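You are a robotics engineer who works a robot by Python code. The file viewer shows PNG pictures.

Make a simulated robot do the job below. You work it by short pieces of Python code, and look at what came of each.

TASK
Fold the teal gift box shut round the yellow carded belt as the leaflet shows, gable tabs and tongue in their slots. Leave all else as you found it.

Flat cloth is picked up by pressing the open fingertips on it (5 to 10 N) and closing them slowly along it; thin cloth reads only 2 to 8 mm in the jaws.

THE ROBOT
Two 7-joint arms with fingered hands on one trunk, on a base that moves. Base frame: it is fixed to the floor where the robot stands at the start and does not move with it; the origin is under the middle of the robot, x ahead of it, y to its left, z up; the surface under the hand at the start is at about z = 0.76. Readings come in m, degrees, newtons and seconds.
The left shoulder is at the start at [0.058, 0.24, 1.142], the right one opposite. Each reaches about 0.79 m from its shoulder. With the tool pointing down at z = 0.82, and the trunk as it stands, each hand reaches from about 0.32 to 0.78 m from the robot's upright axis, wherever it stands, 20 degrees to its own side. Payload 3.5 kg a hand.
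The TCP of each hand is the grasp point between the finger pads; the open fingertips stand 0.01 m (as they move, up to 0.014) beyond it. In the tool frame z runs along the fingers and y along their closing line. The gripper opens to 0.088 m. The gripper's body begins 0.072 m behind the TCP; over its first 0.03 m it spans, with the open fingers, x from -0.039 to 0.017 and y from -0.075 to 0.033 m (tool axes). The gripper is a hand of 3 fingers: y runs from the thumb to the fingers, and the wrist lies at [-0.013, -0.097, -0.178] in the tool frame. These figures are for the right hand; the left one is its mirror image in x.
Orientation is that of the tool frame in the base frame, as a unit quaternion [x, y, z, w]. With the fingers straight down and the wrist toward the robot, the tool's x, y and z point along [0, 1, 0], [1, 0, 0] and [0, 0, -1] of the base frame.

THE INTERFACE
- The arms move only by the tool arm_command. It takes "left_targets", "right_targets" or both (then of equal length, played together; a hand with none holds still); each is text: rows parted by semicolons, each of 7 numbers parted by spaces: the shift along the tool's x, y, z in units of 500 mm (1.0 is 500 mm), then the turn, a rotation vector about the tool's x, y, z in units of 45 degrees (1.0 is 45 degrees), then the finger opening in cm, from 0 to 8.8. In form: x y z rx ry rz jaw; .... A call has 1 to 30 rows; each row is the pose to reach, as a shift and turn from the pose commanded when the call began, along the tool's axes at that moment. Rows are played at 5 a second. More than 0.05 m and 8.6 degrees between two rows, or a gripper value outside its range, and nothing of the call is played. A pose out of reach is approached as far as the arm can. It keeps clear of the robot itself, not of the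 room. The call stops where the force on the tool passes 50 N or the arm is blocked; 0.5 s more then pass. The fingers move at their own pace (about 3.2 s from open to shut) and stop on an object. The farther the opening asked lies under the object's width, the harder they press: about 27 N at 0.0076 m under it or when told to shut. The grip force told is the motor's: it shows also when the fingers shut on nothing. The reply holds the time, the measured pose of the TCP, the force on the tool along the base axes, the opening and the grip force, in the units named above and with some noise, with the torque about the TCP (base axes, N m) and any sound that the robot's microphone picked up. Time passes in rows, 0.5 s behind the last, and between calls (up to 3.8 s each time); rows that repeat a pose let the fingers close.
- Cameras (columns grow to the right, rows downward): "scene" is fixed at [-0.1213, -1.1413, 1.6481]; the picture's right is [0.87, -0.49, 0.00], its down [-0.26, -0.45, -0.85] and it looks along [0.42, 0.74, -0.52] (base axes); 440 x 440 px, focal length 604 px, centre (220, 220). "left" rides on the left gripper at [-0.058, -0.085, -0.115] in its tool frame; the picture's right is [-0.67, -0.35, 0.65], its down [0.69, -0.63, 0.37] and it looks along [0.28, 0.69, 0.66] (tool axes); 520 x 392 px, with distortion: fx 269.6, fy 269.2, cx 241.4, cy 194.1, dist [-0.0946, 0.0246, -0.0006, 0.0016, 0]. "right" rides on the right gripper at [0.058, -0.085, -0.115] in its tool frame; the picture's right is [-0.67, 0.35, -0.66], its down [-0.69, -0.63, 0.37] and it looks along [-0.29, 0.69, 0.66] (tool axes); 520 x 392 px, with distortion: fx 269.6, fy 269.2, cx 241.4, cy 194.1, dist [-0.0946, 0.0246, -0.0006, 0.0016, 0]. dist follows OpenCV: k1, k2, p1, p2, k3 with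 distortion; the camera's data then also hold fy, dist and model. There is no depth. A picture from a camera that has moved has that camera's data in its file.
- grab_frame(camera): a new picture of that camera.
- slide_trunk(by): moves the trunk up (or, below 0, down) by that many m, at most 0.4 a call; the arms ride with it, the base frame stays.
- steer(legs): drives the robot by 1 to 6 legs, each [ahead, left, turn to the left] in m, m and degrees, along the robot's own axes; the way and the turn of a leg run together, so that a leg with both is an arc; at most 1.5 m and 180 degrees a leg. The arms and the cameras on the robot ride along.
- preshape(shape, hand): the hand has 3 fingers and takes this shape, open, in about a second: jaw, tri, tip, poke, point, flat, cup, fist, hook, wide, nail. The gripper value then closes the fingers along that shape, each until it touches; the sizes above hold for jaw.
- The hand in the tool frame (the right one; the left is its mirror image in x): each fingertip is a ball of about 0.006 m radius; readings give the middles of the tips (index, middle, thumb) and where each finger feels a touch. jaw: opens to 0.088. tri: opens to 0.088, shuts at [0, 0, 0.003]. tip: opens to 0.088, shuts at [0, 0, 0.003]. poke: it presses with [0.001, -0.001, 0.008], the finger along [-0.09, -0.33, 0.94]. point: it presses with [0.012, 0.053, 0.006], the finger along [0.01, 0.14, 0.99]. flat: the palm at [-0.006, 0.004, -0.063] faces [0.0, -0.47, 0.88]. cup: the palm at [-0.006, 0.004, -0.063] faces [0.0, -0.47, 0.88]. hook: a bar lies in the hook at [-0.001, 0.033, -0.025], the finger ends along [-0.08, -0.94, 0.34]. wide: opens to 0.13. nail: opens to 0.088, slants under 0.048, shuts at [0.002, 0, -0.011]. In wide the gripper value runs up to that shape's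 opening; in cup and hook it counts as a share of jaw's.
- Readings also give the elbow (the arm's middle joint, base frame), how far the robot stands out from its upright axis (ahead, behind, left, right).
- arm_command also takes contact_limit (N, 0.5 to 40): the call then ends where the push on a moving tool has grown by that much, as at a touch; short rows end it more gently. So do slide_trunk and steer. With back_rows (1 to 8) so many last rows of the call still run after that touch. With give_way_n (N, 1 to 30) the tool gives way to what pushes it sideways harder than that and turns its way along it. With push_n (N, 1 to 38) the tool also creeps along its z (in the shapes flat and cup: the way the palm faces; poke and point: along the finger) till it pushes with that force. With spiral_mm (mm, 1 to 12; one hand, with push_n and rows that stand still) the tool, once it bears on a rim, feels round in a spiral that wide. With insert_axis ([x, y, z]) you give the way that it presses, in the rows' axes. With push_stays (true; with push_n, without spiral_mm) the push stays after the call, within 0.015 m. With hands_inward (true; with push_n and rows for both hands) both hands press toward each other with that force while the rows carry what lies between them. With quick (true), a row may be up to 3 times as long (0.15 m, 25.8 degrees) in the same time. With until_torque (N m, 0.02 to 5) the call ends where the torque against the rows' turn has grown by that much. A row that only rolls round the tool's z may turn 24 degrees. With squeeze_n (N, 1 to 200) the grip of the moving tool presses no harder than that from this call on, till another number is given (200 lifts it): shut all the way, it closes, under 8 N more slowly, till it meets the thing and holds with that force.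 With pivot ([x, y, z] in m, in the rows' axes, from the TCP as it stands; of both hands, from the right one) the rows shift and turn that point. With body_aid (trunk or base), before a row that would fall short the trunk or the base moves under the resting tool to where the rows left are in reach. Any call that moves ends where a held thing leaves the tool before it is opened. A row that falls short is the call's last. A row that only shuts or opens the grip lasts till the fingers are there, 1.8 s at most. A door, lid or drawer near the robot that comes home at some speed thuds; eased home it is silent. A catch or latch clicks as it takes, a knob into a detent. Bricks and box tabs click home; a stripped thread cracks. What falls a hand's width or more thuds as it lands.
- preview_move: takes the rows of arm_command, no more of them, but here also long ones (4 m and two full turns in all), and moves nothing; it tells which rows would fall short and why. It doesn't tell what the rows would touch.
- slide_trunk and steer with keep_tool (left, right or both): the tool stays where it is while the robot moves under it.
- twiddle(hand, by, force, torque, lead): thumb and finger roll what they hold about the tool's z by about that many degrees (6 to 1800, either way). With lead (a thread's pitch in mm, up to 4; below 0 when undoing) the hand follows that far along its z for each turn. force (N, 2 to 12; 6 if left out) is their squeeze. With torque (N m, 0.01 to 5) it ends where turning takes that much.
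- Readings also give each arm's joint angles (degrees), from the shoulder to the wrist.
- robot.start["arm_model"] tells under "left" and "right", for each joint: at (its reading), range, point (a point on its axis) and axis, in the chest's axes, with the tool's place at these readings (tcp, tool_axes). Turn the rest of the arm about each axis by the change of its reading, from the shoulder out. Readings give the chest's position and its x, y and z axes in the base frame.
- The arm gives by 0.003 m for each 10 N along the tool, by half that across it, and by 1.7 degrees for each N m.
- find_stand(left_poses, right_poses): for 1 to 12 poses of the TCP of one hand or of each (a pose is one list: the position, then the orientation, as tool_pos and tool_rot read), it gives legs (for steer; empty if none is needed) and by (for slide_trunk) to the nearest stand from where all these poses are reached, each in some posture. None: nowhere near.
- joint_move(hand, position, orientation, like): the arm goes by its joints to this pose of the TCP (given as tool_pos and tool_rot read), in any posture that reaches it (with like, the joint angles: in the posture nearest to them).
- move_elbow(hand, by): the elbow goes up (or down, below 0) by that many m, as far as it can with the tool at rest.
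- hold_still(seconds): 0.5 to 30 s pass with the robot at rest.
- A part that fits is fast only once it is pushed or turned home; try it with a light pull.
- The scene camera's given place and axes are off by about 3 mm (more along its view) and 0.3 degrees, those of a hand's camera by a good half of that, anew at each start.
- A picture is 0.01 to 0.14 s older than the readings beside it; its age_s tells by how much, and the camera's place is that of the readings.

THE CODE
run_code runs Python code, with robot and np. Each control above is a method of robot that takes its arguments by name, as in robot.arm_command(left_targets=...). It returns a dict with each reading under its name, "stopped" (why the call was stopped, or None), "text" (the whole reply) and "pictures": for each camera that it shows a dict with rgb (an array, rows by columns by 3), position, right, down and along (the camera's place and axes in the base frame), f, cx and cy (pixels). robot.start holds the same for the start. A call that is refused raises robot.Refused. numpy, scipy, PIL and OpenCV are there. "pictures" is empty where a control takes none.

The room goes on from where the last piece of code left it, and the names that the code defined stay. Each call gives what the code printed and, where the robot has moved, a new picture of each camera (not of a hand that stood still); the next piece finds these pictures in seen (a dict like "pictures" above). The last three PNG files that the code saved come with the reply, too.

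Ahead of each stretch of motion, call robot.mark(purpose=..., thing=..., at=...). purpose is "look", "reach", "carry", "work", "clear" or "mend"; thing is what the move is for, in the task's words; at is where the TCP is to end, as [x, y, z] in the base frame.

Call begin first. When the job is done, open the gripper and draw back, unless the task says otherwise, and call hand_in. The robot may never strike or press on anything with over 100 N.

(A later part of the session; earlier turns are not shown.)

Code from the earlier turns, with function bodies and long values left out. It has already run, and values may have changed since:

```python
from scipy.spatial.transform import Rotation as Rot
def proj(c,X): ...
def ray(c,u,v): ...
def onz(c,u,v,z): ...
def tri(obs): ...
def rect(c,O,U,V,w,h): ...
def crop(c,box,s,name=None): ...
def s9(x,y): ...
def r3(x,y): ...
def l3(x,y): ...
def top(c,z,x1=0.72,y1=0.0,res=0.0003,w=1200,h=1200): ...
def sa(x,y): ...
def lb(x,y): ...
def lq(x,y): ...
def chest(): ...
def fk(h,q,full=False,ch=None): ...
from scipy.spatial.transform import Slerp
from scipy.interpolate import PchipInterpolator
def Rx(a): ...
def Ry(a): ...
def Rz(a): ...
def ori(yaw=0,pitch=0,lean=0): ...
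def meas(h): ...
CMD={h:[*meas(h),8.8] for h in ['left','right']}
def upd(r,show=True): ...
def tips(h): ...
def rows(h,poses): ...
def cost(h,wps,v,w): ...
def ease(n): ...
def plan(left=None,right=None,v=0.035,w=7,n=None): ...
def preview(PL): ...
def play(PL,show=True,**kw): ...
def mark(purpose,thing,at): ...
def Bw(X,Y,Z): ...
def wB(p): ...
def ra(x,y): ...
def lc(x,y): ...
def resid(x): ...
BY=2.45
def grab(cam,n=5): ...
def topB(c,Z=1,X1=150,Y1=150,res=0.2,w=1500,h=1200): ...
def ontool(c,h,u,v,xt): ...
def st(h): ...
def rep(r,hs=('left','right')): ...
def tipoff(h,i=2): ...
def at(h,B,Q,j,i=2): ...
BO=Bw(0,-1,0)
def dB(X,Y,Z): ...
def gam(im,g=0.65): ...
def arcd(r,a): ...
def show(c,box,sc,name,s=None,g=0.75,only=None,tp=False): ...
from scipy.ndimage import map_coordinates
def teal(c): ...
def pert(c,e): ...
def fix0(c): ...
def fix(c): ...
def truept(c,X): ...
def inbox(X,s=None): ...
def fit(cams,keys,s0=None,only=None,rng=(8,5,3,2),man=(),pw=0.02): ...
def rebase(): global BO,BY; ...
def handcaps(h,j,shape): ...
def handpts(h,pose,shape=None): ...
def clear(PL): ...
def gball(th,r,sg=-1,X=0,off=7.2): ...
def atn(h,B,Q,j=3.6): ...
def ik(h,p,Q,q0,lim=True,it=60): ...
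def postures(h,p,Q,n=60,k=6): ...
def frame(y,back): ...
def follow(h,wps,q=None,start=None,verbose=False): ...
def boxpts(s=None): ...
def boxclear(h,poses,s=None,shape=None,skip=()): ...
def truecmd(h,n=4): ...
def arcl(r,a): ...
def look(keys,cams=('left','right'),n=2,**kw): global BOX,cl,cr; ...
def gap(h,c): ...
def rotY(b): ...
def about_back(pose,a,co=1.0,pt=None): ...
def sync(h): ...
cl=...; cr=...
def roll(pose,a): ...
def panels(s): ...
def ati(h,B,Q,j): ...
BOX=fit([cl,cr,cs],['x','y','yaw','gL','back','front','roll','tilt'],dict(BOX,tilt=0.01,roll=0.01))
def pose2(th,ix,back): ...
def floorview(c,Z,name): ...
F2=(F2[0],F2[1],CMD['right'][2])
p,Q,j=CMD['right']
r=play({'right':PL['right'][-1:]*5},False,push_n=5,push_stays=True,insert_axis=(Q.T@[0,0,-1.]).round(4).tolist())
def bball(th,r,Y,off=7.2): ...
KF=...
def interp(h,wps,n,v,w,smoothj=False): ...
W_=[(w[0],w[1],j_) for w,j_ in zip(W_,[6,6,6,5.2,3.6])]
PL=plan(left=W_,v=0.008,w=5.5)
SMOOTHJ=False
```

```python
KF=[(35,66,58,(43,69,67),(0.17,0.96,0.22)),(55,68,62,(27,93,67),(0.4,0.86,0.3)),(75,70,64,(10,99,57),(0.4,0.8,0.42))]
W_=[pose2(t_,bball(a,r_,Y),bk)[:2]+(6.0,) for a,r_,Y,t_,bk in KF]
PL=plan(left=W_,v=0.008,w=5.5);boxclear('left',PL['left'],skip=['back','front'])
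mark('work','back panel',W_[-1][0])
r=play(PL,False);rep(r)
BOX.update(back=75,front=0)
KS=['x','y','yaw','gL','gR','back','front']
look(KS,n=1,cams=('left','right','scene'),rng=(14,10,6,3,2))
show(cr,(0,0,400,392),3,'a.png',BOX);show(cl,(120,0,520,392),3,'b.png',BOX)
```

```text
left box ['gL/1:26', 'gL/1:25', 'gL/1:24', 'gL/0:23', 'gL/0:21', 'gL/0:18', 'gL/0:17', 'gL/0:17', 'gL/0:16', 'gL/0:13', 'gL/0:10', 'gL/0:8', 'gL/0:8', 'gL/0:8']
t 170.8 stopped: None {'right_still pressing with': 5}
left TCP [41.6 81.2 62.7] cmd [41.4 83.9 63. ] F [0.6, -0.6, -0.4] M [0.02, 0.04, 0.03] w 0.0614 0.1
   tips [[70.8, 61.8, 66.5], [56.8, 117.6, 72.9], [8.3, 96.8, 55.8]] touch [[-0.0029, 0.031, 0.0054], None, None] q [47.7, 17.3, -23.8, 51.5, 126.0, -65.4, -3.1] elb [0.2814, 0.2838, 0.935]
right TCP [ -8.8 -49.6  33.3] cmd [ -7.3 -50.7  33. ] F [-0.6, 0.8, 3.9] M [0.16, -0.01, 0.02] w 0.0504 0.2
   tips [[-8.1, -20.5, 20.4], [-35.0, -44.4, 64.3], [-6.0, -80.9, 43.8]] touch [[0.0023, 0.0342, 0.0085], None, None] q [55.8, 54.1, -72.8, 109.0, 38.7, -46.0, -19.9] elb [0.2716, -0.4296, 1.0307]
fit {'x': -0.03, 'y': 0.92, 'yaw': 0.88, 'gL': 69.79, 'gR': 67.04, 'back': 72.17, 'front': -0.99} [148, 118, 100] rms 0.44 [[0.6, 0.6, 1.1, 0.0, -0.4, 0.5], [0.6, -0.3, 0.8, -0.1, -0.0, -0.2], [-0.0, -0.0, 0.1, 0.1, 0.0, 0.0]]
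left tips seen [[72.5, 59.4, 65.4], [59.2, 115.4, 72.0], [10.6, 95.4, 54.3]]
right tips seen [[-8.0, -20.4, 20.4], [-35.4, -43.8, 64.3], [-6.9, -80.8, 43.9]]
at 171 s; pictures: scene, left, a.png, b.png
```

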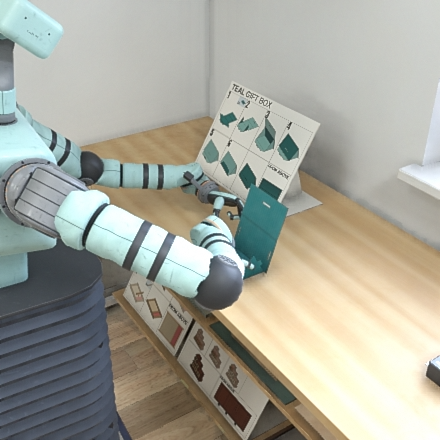

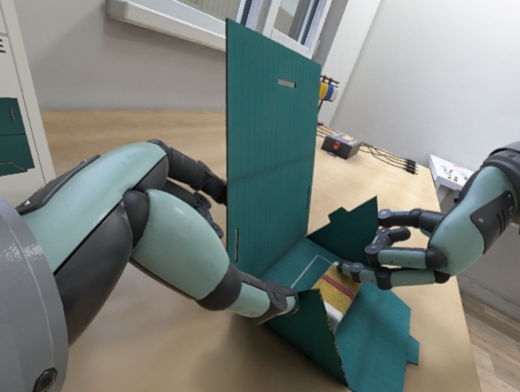

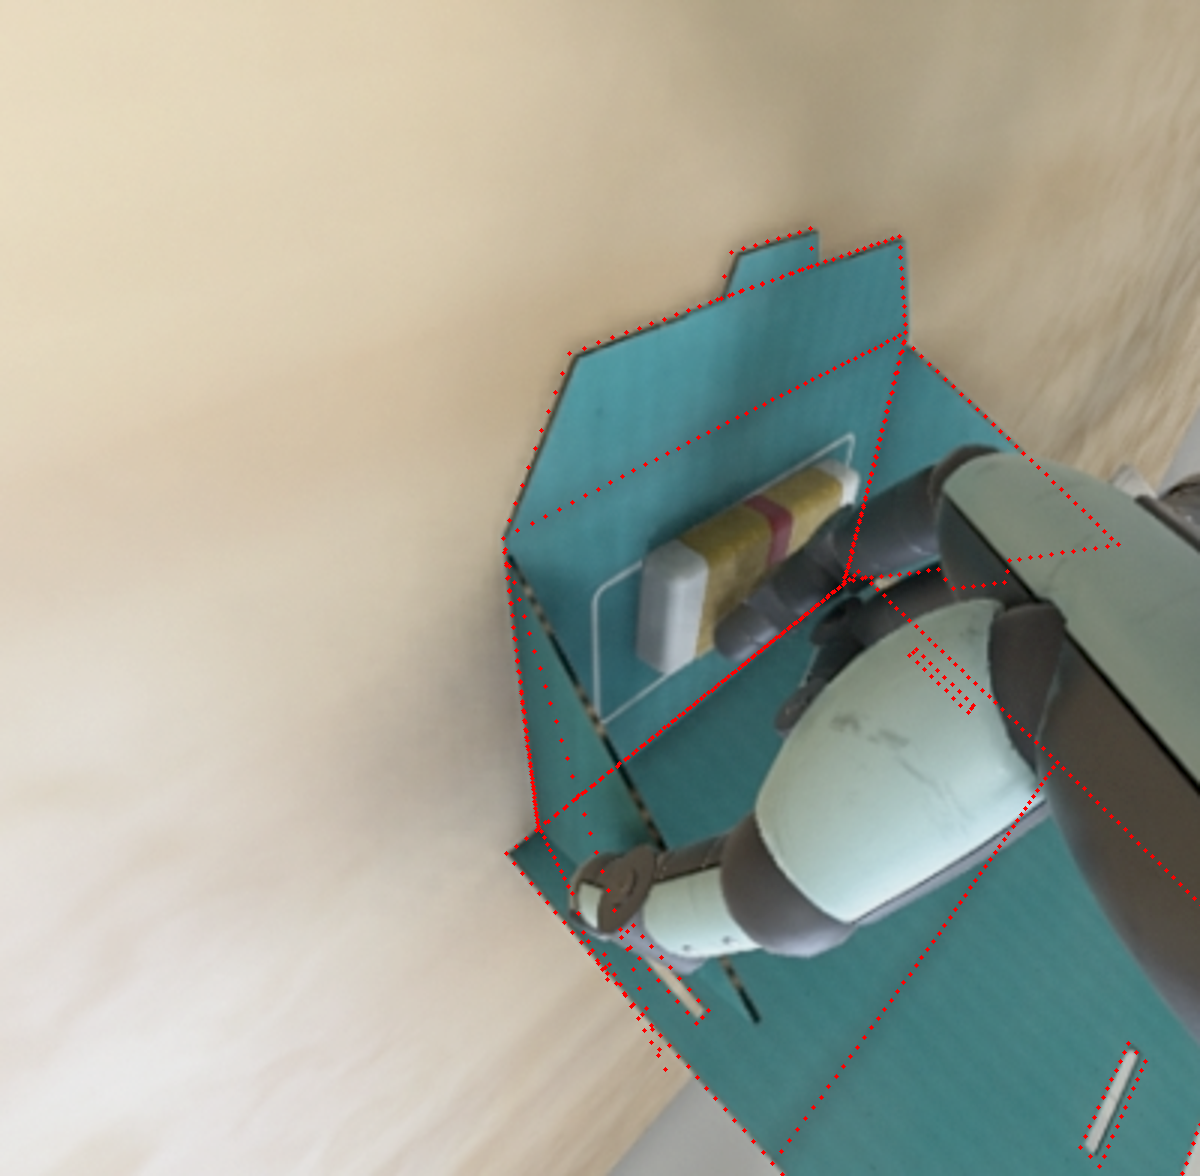

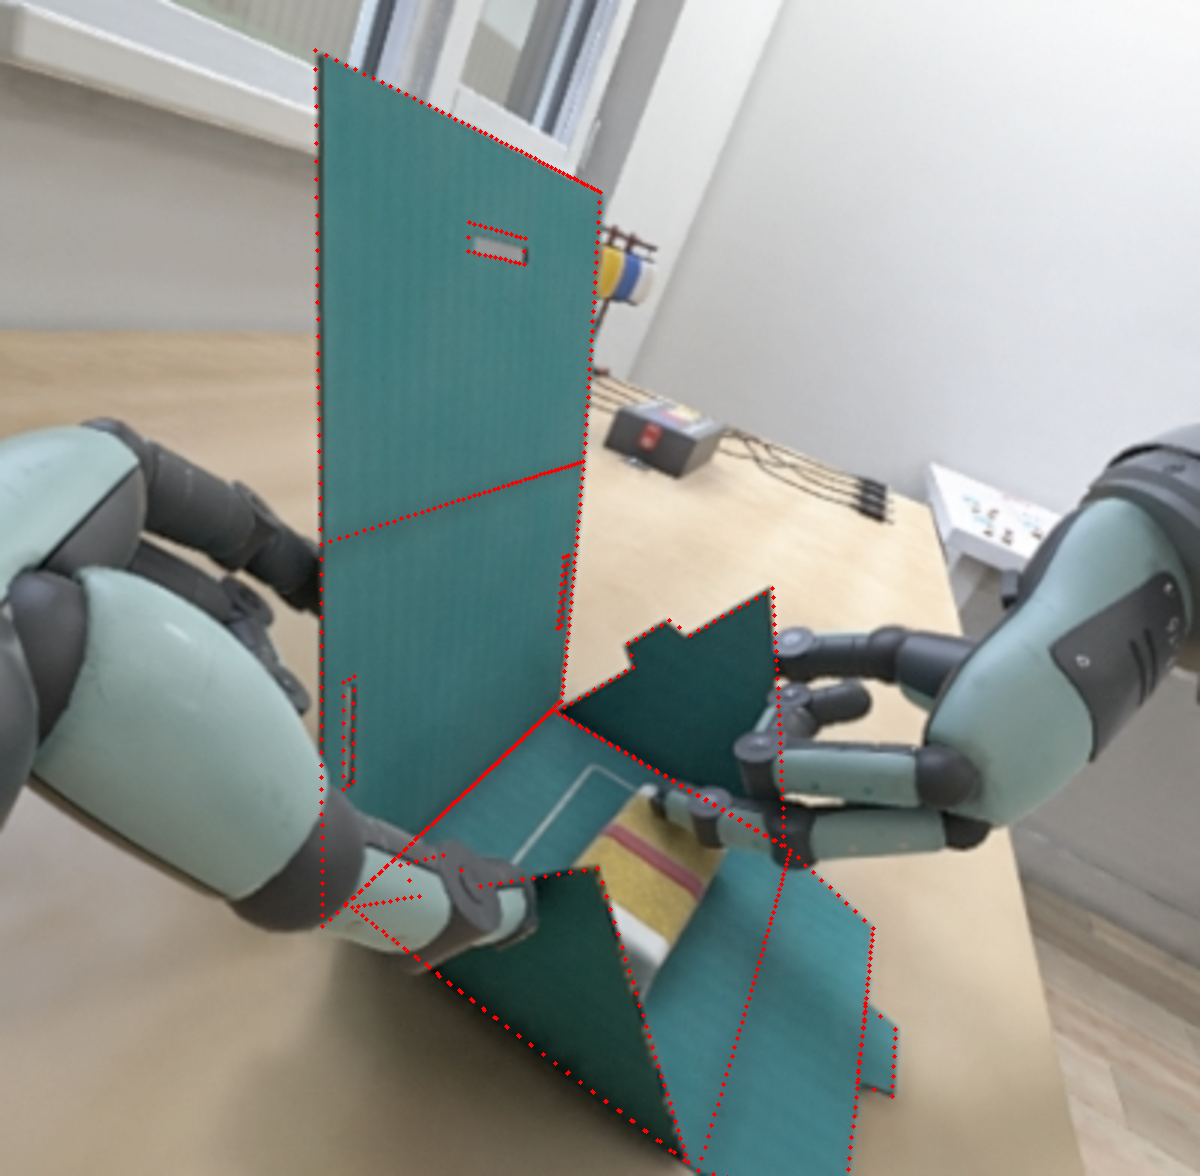

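```python
def edge_angle(c,k,a0,span=8,fr=(0.35,0.97),i=0):
    cf=fix(c);T=c['rgb'].astype(float);Bm=(T[...,1]+T[...,2])/2-T[...,0];best=[];A=np.arange(a0-span,a0+span,0.1)
    for a in A:
        V=panels(dict(BOX,**{k:a}))[k];X=V[i]+np.linspace(*fr,80)[:,None]*(V[i+1]-V[i]);u=proj(cf,X)
        best.append(map_coordinates(Bm,u[:,::-1].T,order=1,mode='nearest').mean())
    best=np.array(best);return A[np.argmin(best)],A,best
BOX['gR']=edge_angle(cr,'gR',80)[0];print(BOX['gR'])
rebase()
KF=[(89,70,65,(-1,92,50),(0.25,0.82,0.5)),(99,70,65,(1,78.5,47),(0.05,0.8,0.55))]
W_=[pose2(t_,bball(a,r_,Y),bk)[:2]+(j_,) for (a,r_,Y,t_,bk),j_ in zip(KF,[5.2,3.6])]
SMOOTHJ=True;PL=plan(left=W_,v=0.005,w=4);SMOOTHJ=False
PL['left'].append(PL['left'][-1])
mark('work','back panel and left gable',W_[-1][0])
r=play(PL,False)
sync('right');p,Q,j=CMD['right'];j2=4.25
mark('work','right gable, held upright',p+Q[:,1]*0.004)
r=play({'right':[(p+Q[:,1]*0.004*f,Q,5.04+(j2-5.04)*f) for f in [0.45,0.9,1,1]]},False,push_n=5,push_stays=True,insert_axis=(Q.T@[0,0,-1.]).round(4).tolist());rep(r)
BOX.update(back=98,gL=86,gR=89)
look(['x','y','yaw','back','front'],n=2,cams=('left','right','scene'),rng=(10,6,3,2))
BOX['gR']=edge_angle(cr,'gR',89)[0];BOX['gL']=edge_angle(cl,'gL',86)[0];print(BOX)
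show(cr,(100,100,400,392),4,'a.png',BOX);show(cl,(160,0,520,392),3,'b.png',BOX)
```

```text
79.39999999999958
right true cmd [ -7.9 -51.7  31.4] mine [ -8.  -51.5  33. ] meas [ -8.3 -50.4  34. ]
right true cmd [ -8.8 -48.4  28.7] mine [ -8.1 -48.   30. ] meas [ -8.  -49.   29.8]
t 176.1 stopped: None {'right_still pressing with': 5}
left TCP [21.5 70.9 61.6] cmd [21.2 74.3 60.6] F [0.3, 0.8, 0.3] M [-0.01, -0.04, -0.02] w 0.0367 0.1
   tips [[41.5, 62.4, 72.4], [22.7, 109.6, 75.7], [0.9, 74.4, 47.6]] touch [None, [0.0027, 0.0023, -0.0224], None] q [29.0, 15.2, -22.2, 79.0, 103.7, -35.0, -20.9] elb [0.1948, 0.2933, 0.8755]
right TCP [ -8.  -49.   29.8] cmd [ -8.8 -48.4  28.7] F [0.5, -1.4, 4.4] M [0.1, -0.02, 0.02] w 0.0408 0.1
   tips [[-6.6, -25.3, 19.1], [-33.8, -41.8, 60.0], [-4.2, -76.1, 38.1]] touch [[0.0024, 0.0289, 0.0066], None, None] q [55.5, 53.2, -72.7, 108.3, 38.1, -45.8, -19.8] elb [0.276, -0.4273, 1.0284]
fit {'x': -20.61, 'y': -1.84, 'yaw': 17.06, 'back': 72.31, 'front': -1.08} [116, 92, 96] rms 0.36 [[0.1, 0.4, 0.1, -0.1, -0.1, 0.3], [-0.8, -0.6, 0.5, -0.0, -0.0, -0.2], [0.0, -0.0, 0.0, 0.0, 0.0, -0.0]]
left tips seen [[78.3, 43.3, 71.6], [74.2, 93.9, 75.2], [43.1, 66.8, 46.9]]
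right tips seen [[6.5, -26.6, 18.1], [-24.4, -34.3, 58.9], [-6.1, -75.8, 37.2]]
{'x': np.float64(-20.614792873080596), 'y': np.float64(-1.8354523953503594), 'yaw': np.float64(17.05506089325293), 'gR': np.float64(89.49999999999952), 'gL': np.float64(78.0), 'back': np.float64(72.30689099305303), 'front': np.float64(-1.0756507251874459), 'flap': 0, 'tong': 0, 'roll': 0, 'tilt': 0}
at 176 s; pictures: scene, right, left, a.png, b.png
```

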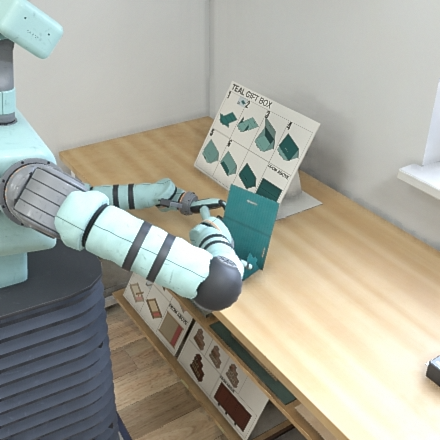

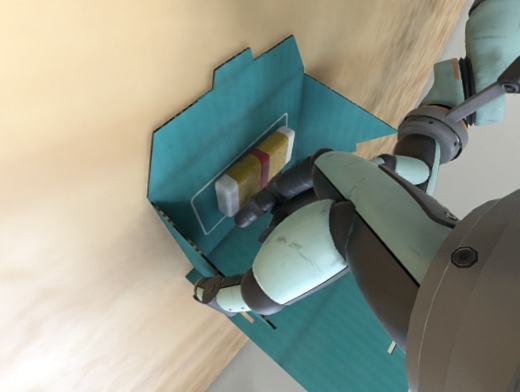

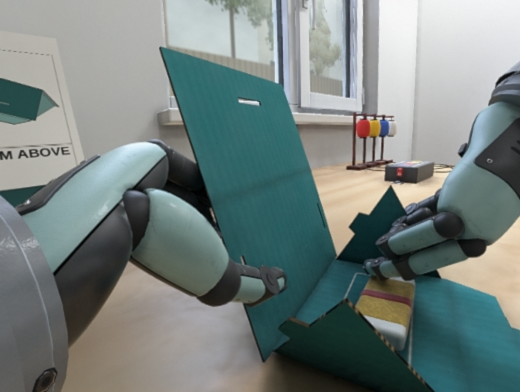

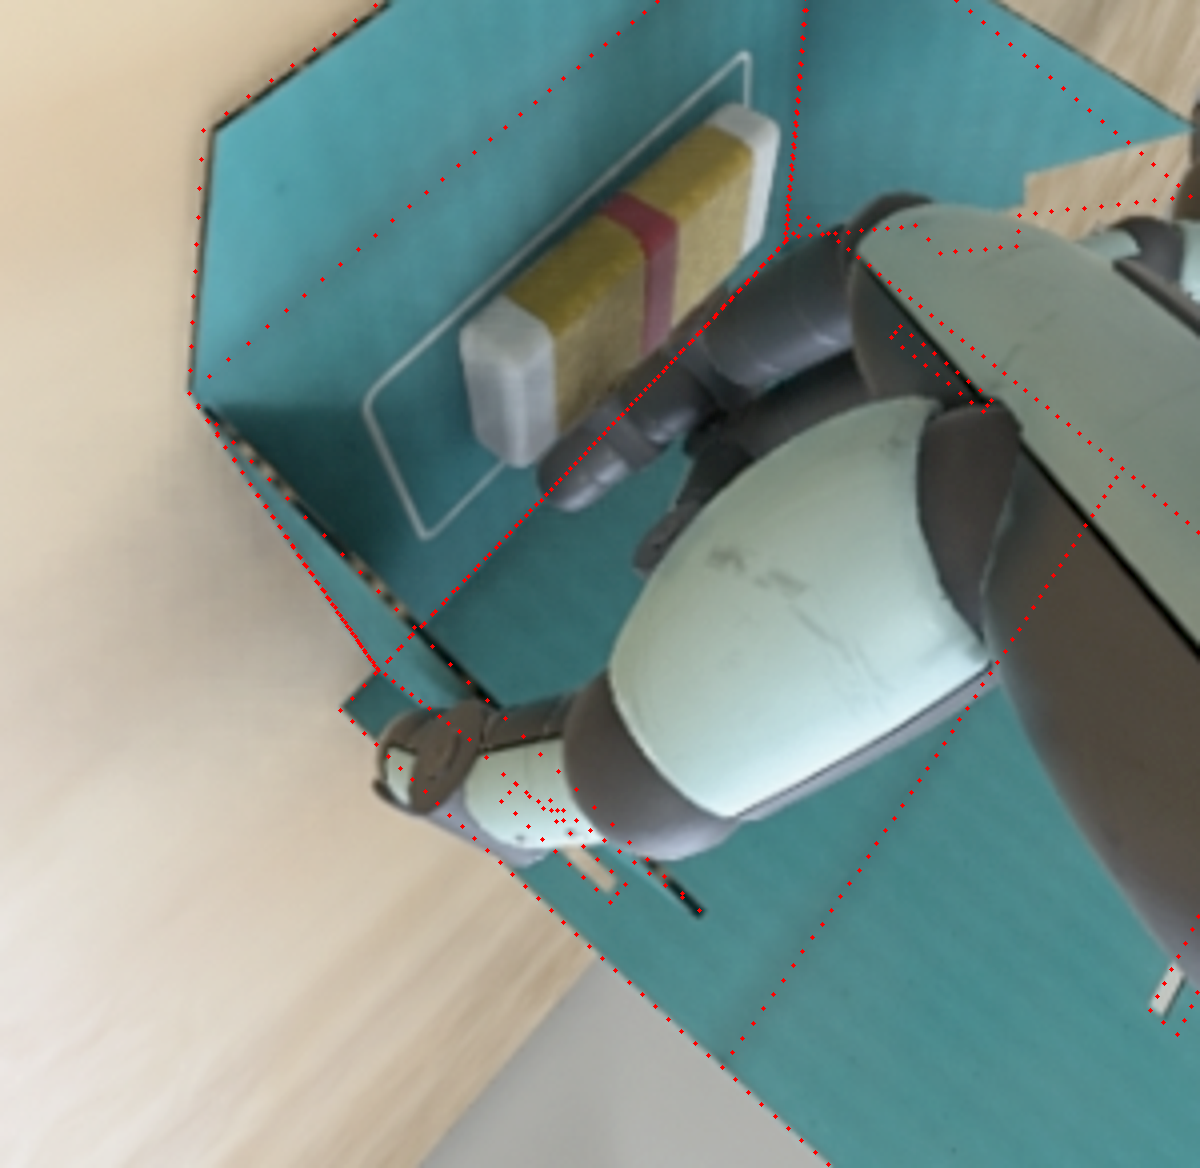

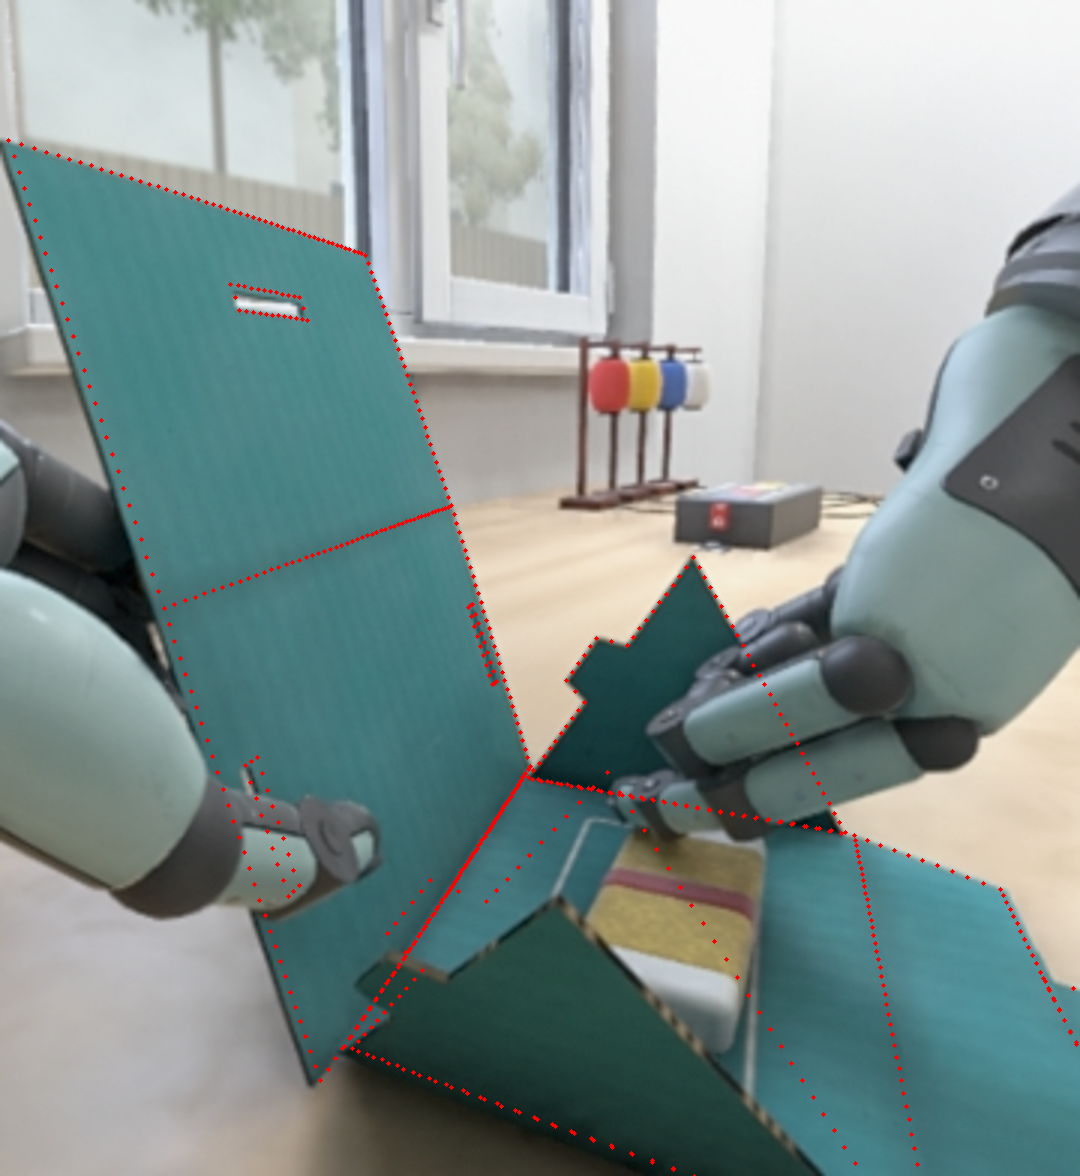

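```python
BOX['gL']=66
look(['x','y','yaw','back','front','gL'],n=2,cams=('left','right','scene'),rng=(10,6,3,2))
BOX['gR']=edge_angle(cr,'gR',89)[0];print(BOX['gR'],edge_angle(cl,'gL',66,12)[0])
rebase();print(BO,BY)
floorview(cr,16,'c.png');show(cl,(120,0,520,392),3,'b.png',BOX)
for ln in (42,48):
    F2=pose2((-6,-72.5,42),(-2,21,23),(-np.sin(np.radians(ln)),0.1,np.cos(np.radians(ln))));print(F2[2])
    boxclear('right',[F2],dict(BOX,back=120,front=2,gR=90),skip=['gR','floor']);follow('right',[F2])
wl=pose2((-4,72.5,46),bball(105,68,62),(0.05,0.8,0.55));follow('left',[wl])
wl2=(wl[0]+dB(-18,0,-5),wl[1],wl[2]);follow('left',[wl,wl2])
preview({'left':[wl,wl2],'right':[F2,F2]});clear({'left':[wl,wl2],'right':[F2,F2]})
```

```text
fit {'x': -20.93, 'y': -0.2, 'yaw': 16.94, 'back': 72.48, 'front': -1.88, 'gL': 63.12} [136, 117, 93] rms 0.43 [[1.0, 0.7, 1.2, -0.1, -0.2, 0.4], [0.2, -1.3, 1.2, 0.1, 0.0, -0.1], [-0.0, -0.0, 0.0, 0.0, -0.0, 0.0]]
left tips seen [[78.2, 40.7, 71.0], [73.9, 91.4, 74.7], [43.0, 64.1, 46.2]]
right tips seen [[6.5, -26.6, 18.1], [-24.3, -34.5, 58.9], [-5.9, -76.0, 37.1]]
89.29999999999953 62.30000000000012
[ 0.50810835 -0.0779295   0.76      ] 19.788850766472223
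8.3
right box ['front/10:-1']
right [68.0, 56.0, -86.0, 104.0, 61.0, -24.0, -41.0] err 0.0 [ 0.3  -0.42  1.08]
8.3
right box ['front/10:12']
right [63.0, 57.0, -83.0, 105.0, 48.0, -22.0, -37.0] err 0.0 [ 0.29 -0.43  1.06]
left [10.0, 2.0, -18.0, 98.0, 54.0, -24.0, 7.0] err 0.0001 [0.09 0.24 0.84]
left [7.0, 1.0, -20.0, 99.0, 52.0, -23.0, 6.0] err 0.0002 [0.07 0.24 0.84]
every row is in reach
left fingertips at the last pose, as now bent (base frame): [[0.504, -0.016, 0.824], [0.468, 0.021, 0.826], [0.462, -0.02, 0.8]]
right fingertips at the last pose, as now bent (base frame): [[0.506, -0.079, 0.787], [0.486, -0.108, 0.826], [0.521, -0.13, 0.798]]
hand-hand [38, 33]
left table [39, 34]
right table [16, 16]
at 176 s; pictures: scene, c.png, b.png
```

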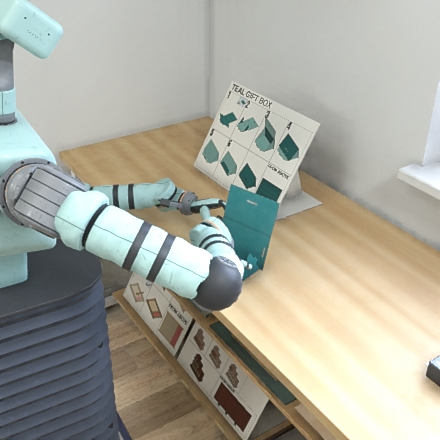

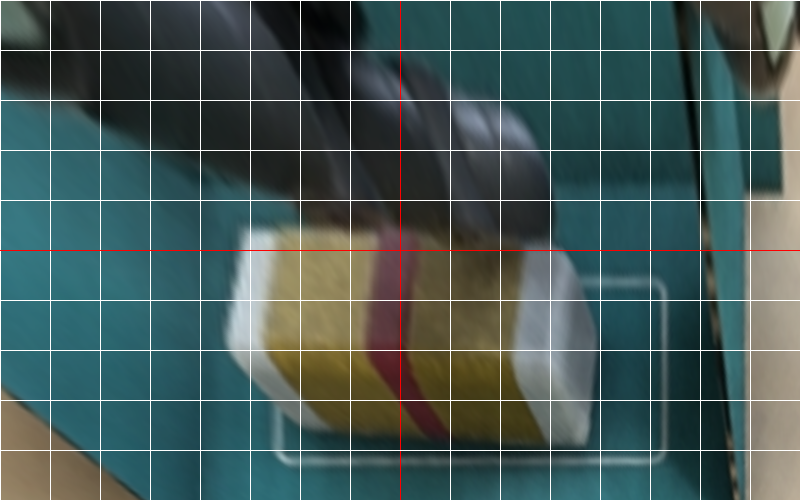

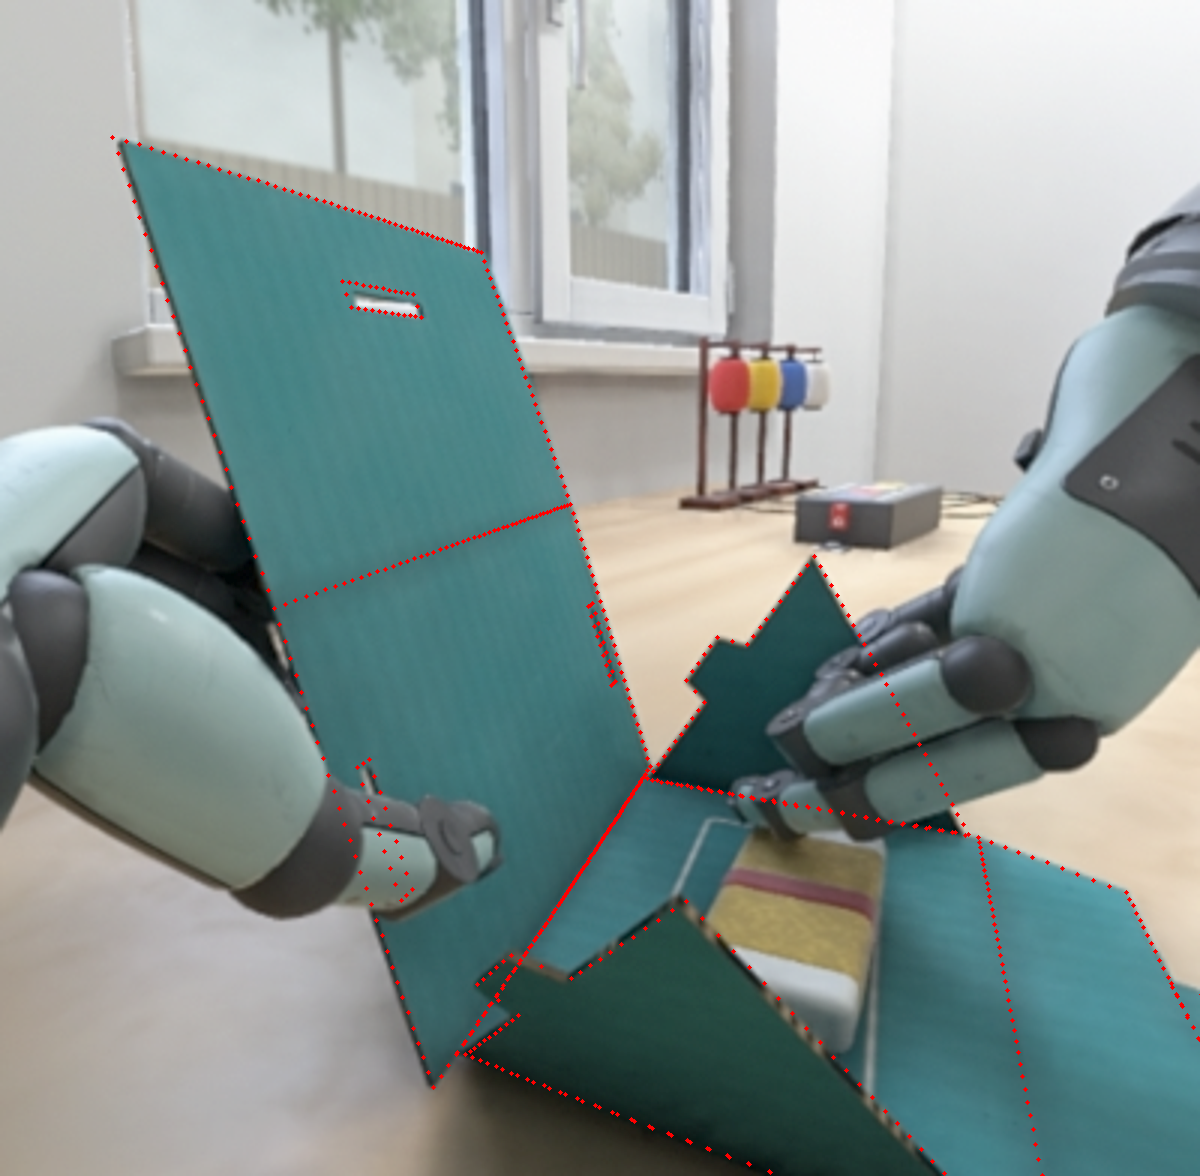

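```python
BOX['gL']=62.5
p,Q,j=CMD['left']
wl=pose2((26,101,62),bball(60,69,62),(0.45,0.8,0.4))[:2]+(6.0,)
SMOOTHJ=True;PL=plan(left=[(p+dB(12,20,0),Q,4.6),wl],v=0.008,w=5);SMOOTHJ=False
boxclear('left',PL['left'],skip=['back','front'])
mark('mend','back panel',wl[0])
r=play(PL,False);rep(r,['left'])
sync('right');p,Q,j=CMD['right']
BK=(-np.sin(np.radians(49)),0.1,np.cos(np.radians(49)))
wr=pose2((-6,-87,42),(-5,12,24),BK)[:2]+(8.8,)
PL=plan(right=[(p+dB(0,-5,7),Q,8.8),wr],n=11)
mark('mend','teal gift box floor, held down',wr[0])
r=play(PL,False);rep(r,['right'])
BOX.update(back=60,gR=72)
look(['x','y','yaw','back','front','gL'],n=2,cams=('left','right','scene'),rng=(14,10,6,3,2))
BOX['gR']=edge_angle(cr,'gR',75,14)[0];print(BOX['gR'])
show(cr,(0,0,400,392),3,'a.png',BOX);show(cl,(120,0,520,392),3,'b.png',BOX);floorview(cr,14,'c.png')
```

```text
left box ['gL/1:13', 'gL/0:15', 'gL/0:18', 'gL/0:19', 'gL/0:18', 'gL/0:17', 'gL/0:15', 'gL/0:14', 'gL/0:13', 'gL/0:13', 'gL/0:15', 'gL/0:14']
t 179.7 stopped: None {'right_still pressing with': 5}
left TCP [55.5 81.8 61.4] cmd [57.6 83.8 60.6] F [0.7, 0.6, -0.2] M [0.0, -0.01, 0.0] w 0.0594 0.0
   tips [[84.6, 59.9, 57.8], [74.0, 115.2, 70.8], [24.3, 99.5, 62.4]] touch None q [36.8, 29.1, -34.9, 79.8, 105.0, -40.4, 27.8] elb [0.2324, 0.3498, 0.9162]
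right true cmd [ -2.3 -50.1  30. ] mine [ -2.4 -49.7  28.7] meas [ -1.4 -50.   31.5]
t 182.5 stopped: None {}
right TCP [ -8.7 -38.   35.2] cmd [ -7.8 -37.1  34.9] F [0.4, -0.6, -0.9] M [-0.03, -0.02, -0.01] w 0.0823 0.1
   tips [[-6.6, 11.1, 24.6], [-33.5, -34.5, 66.8], [-8.1, -87.9, 44.0]] touch None q [64.9, 59.4, -85.8, 105.2, 51.3, -16.2, -42.7] elb [0.286, -0.44, 1.0767]
fit {'x': -6.36, 'y': 10.27, 'yaw': 1.92, 'back': 55.52, 'front': -1.51, 'gL': 62.55} [143, 97, 53] rms 0.45 [[0.9, 0.0, 1.0, 0.0, -0.3, 0.4], [0.2, -0.6, 1.2, 0.2, -0.1, -0.1], [-0.0, -0.0, 0.0, 0.0, -0.0, -0.0]]
left tips seen [[93.1, 45.8, 57.3], [84.3, 101.4, 70.4], [34.1, 87.4, 61.6]]
right tips seen [[-0.2, 2.2, 23.6], [-28.4, -42.4, 66.0], [-4.7, -96.7, 43.3]]
69.50000000000011
at 183 s; pictures: scene, right, left, a.png, b.png, c.png
```

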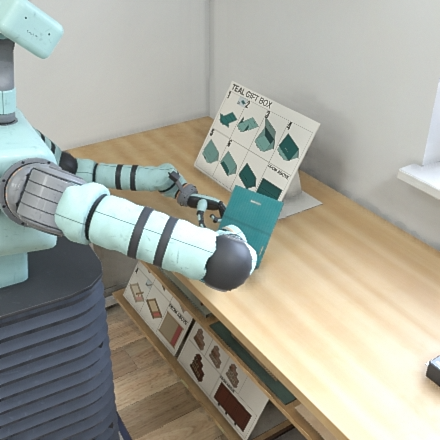

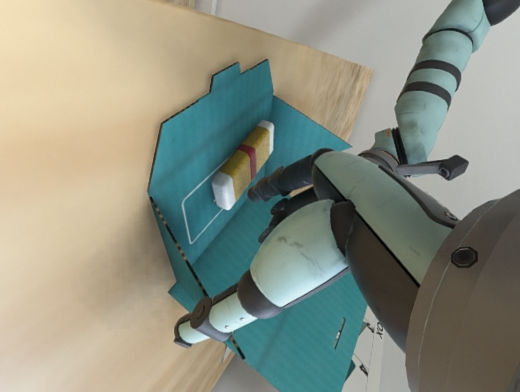

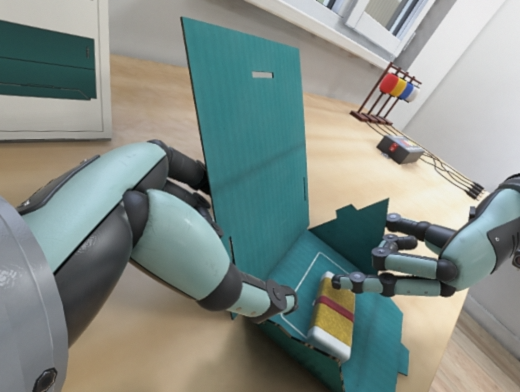

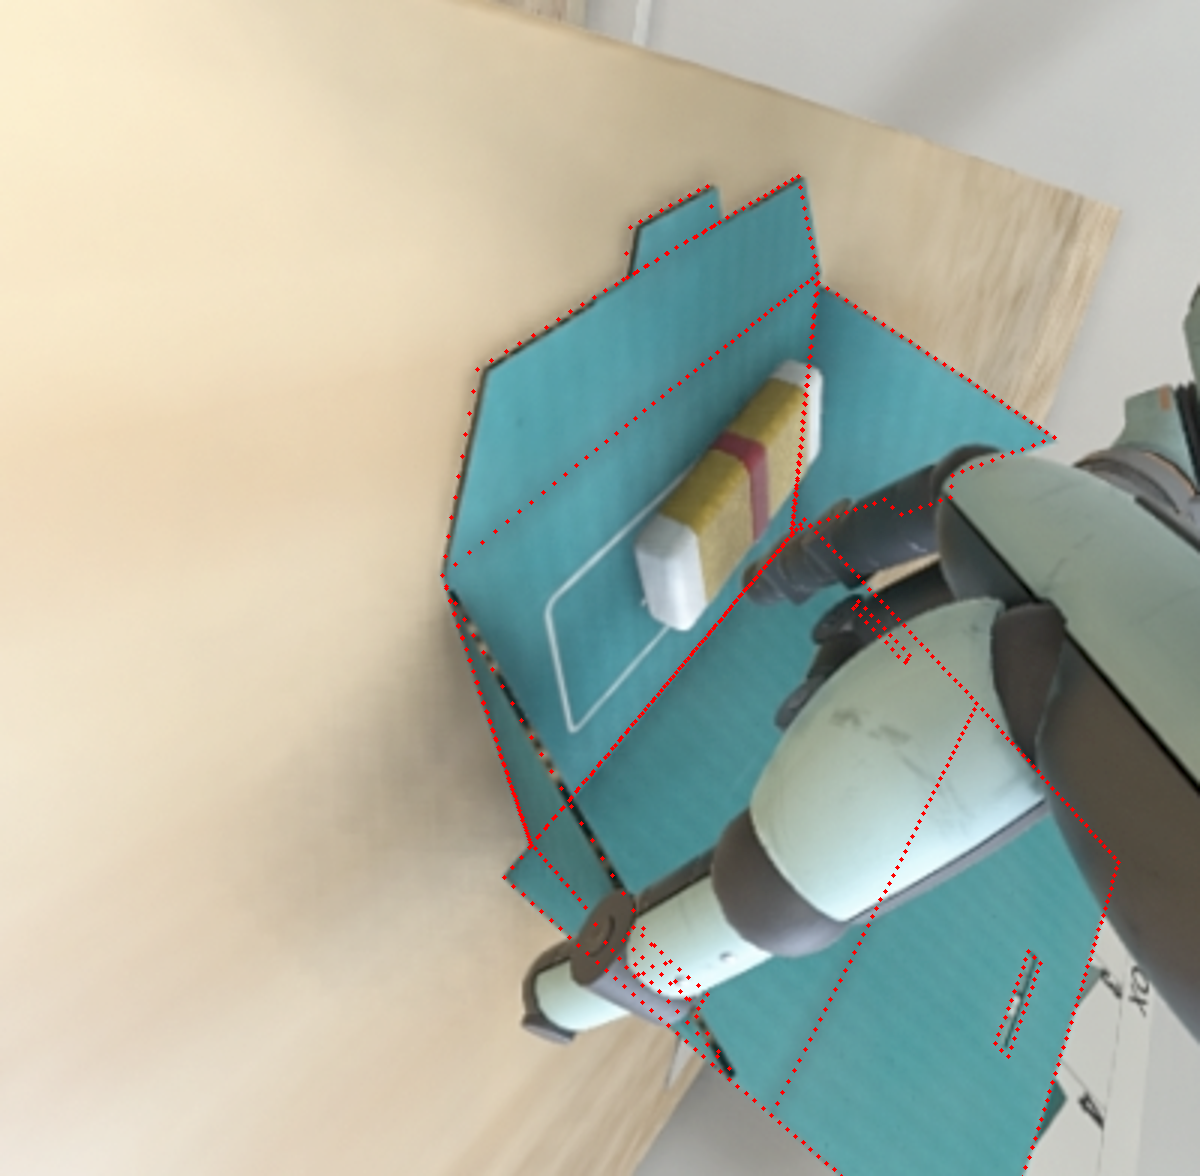

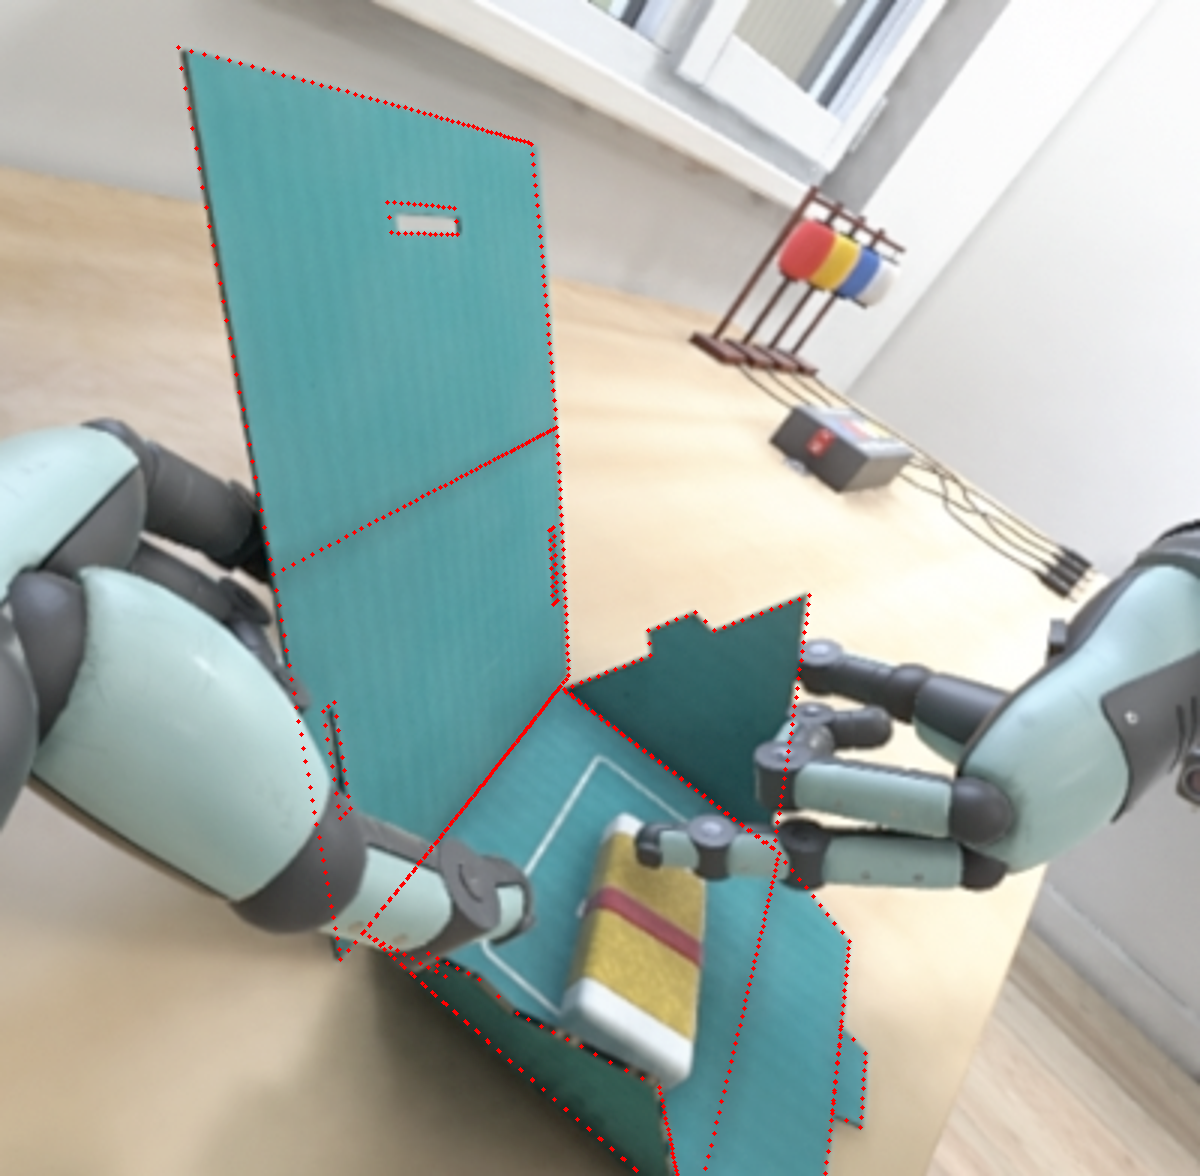

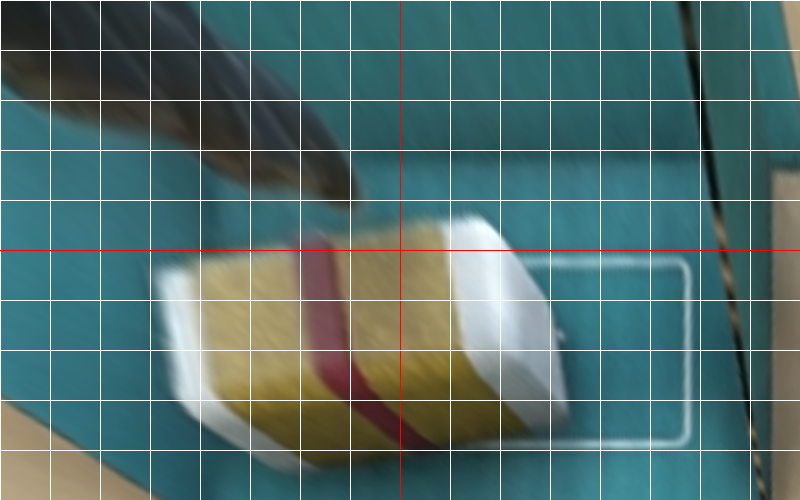

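```python
rebase()
wr=pose2((-6,-88.5,40),(-8,10.5,22.5),BK)[:2]+(8.8,)
r=play(plan(right=[wr],v=0.005),False);rep(r,['right'])
mark('work','teal gift box floor, held down',wr[0])
DOWN=lambda Q:(Q.T@[0,0,-1.]).round(4).tolist()
r=play({'right':[wr]*8},False,push_n=12,push_stays=True,insert_axis=DOWN(wr[1]));rep(r,['right'])
look(['x','y','yaw','back','front','gL'],n=1,cams=('left','right'))
BOX['gR']=edge_angle(cr,'gR',75,14)[0];print(BOX['gR'])
show(cr,(0,0,400,392),3,'a.png',BOX);show(cl,(120,0,520,392),3,'b.png',BOX)
```

```text
t 183.8 stopped: None {}
right TCP [ -8.5 -37.7  34.1] cmd [ -9.3 -38.7  33.2] F [0.0, -0.1, 0.5] M [0.0, 0.01, -0.02] w 0.0823 0.1
   tips [[-8.2, 11.5, 23.9], [-33.3, -35.3, 65.8], [-6.1, -87.7, 42.4]] touch None q [70.0, 59.4, -92.9, 105.0, 54.4, -10.4, -47.4] elb [0.2953, -0.4348, 1.0903]
right true cmd [ -9.8 -37.9  22.1] mine [ -9.3 -38.7  33.2] meas [-10.3 -37.   26.1]
t 185.8 stopped: None {'left_mean force': [0.04, 0.35, -0.11], 'right_mean force': [-0.32, -1.81, 7.78], 'right_still pressing with': 12}
right TCP [-10.3 -37.   26.1] cmd [ -9.8 -37.9  22.1] F [0.2, -2.4, 14.3] M [0.67, 0.2, 0.03] w 0.0808 0.2
   tips [[-7.9, 11.2, 18.8], [-35.2, -35.3, 57.8], [-7.8, -87.1, 33.5]] touch [[0.0003, 0.054, 0.0053], None, None] q [69.3, 58.5, -93.6, 103.4, 53.8, -7.7, -48.3] elb [0.2918, -0.4303, 1.0886]
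fit {'x': -0.55, 'y': 2.08, 'yaw': -0.01, 'back': 55.69, 'front': -1.22, 'gL': 62.41} [143, 122] rms 0.44 [[0.9, -0.5, 1.2, 0.1, -0.4, 0.3], [1.1, -0.6, 1.0, 0.2, 0.0, -0.2]]
left tips seen [[94.3, 43.3, 57.5], [85.1, 98.8, 70.6], [33.9, 84.9, 62.3]]
right tips seen [[-7.7, 11.0, 19.1], [-34.9, -35.5, 58.1], [-7.2, -87.3, 34.0]]
78.70000000000024
at 187 s; pictures: scene, right, a.png, b.png
```

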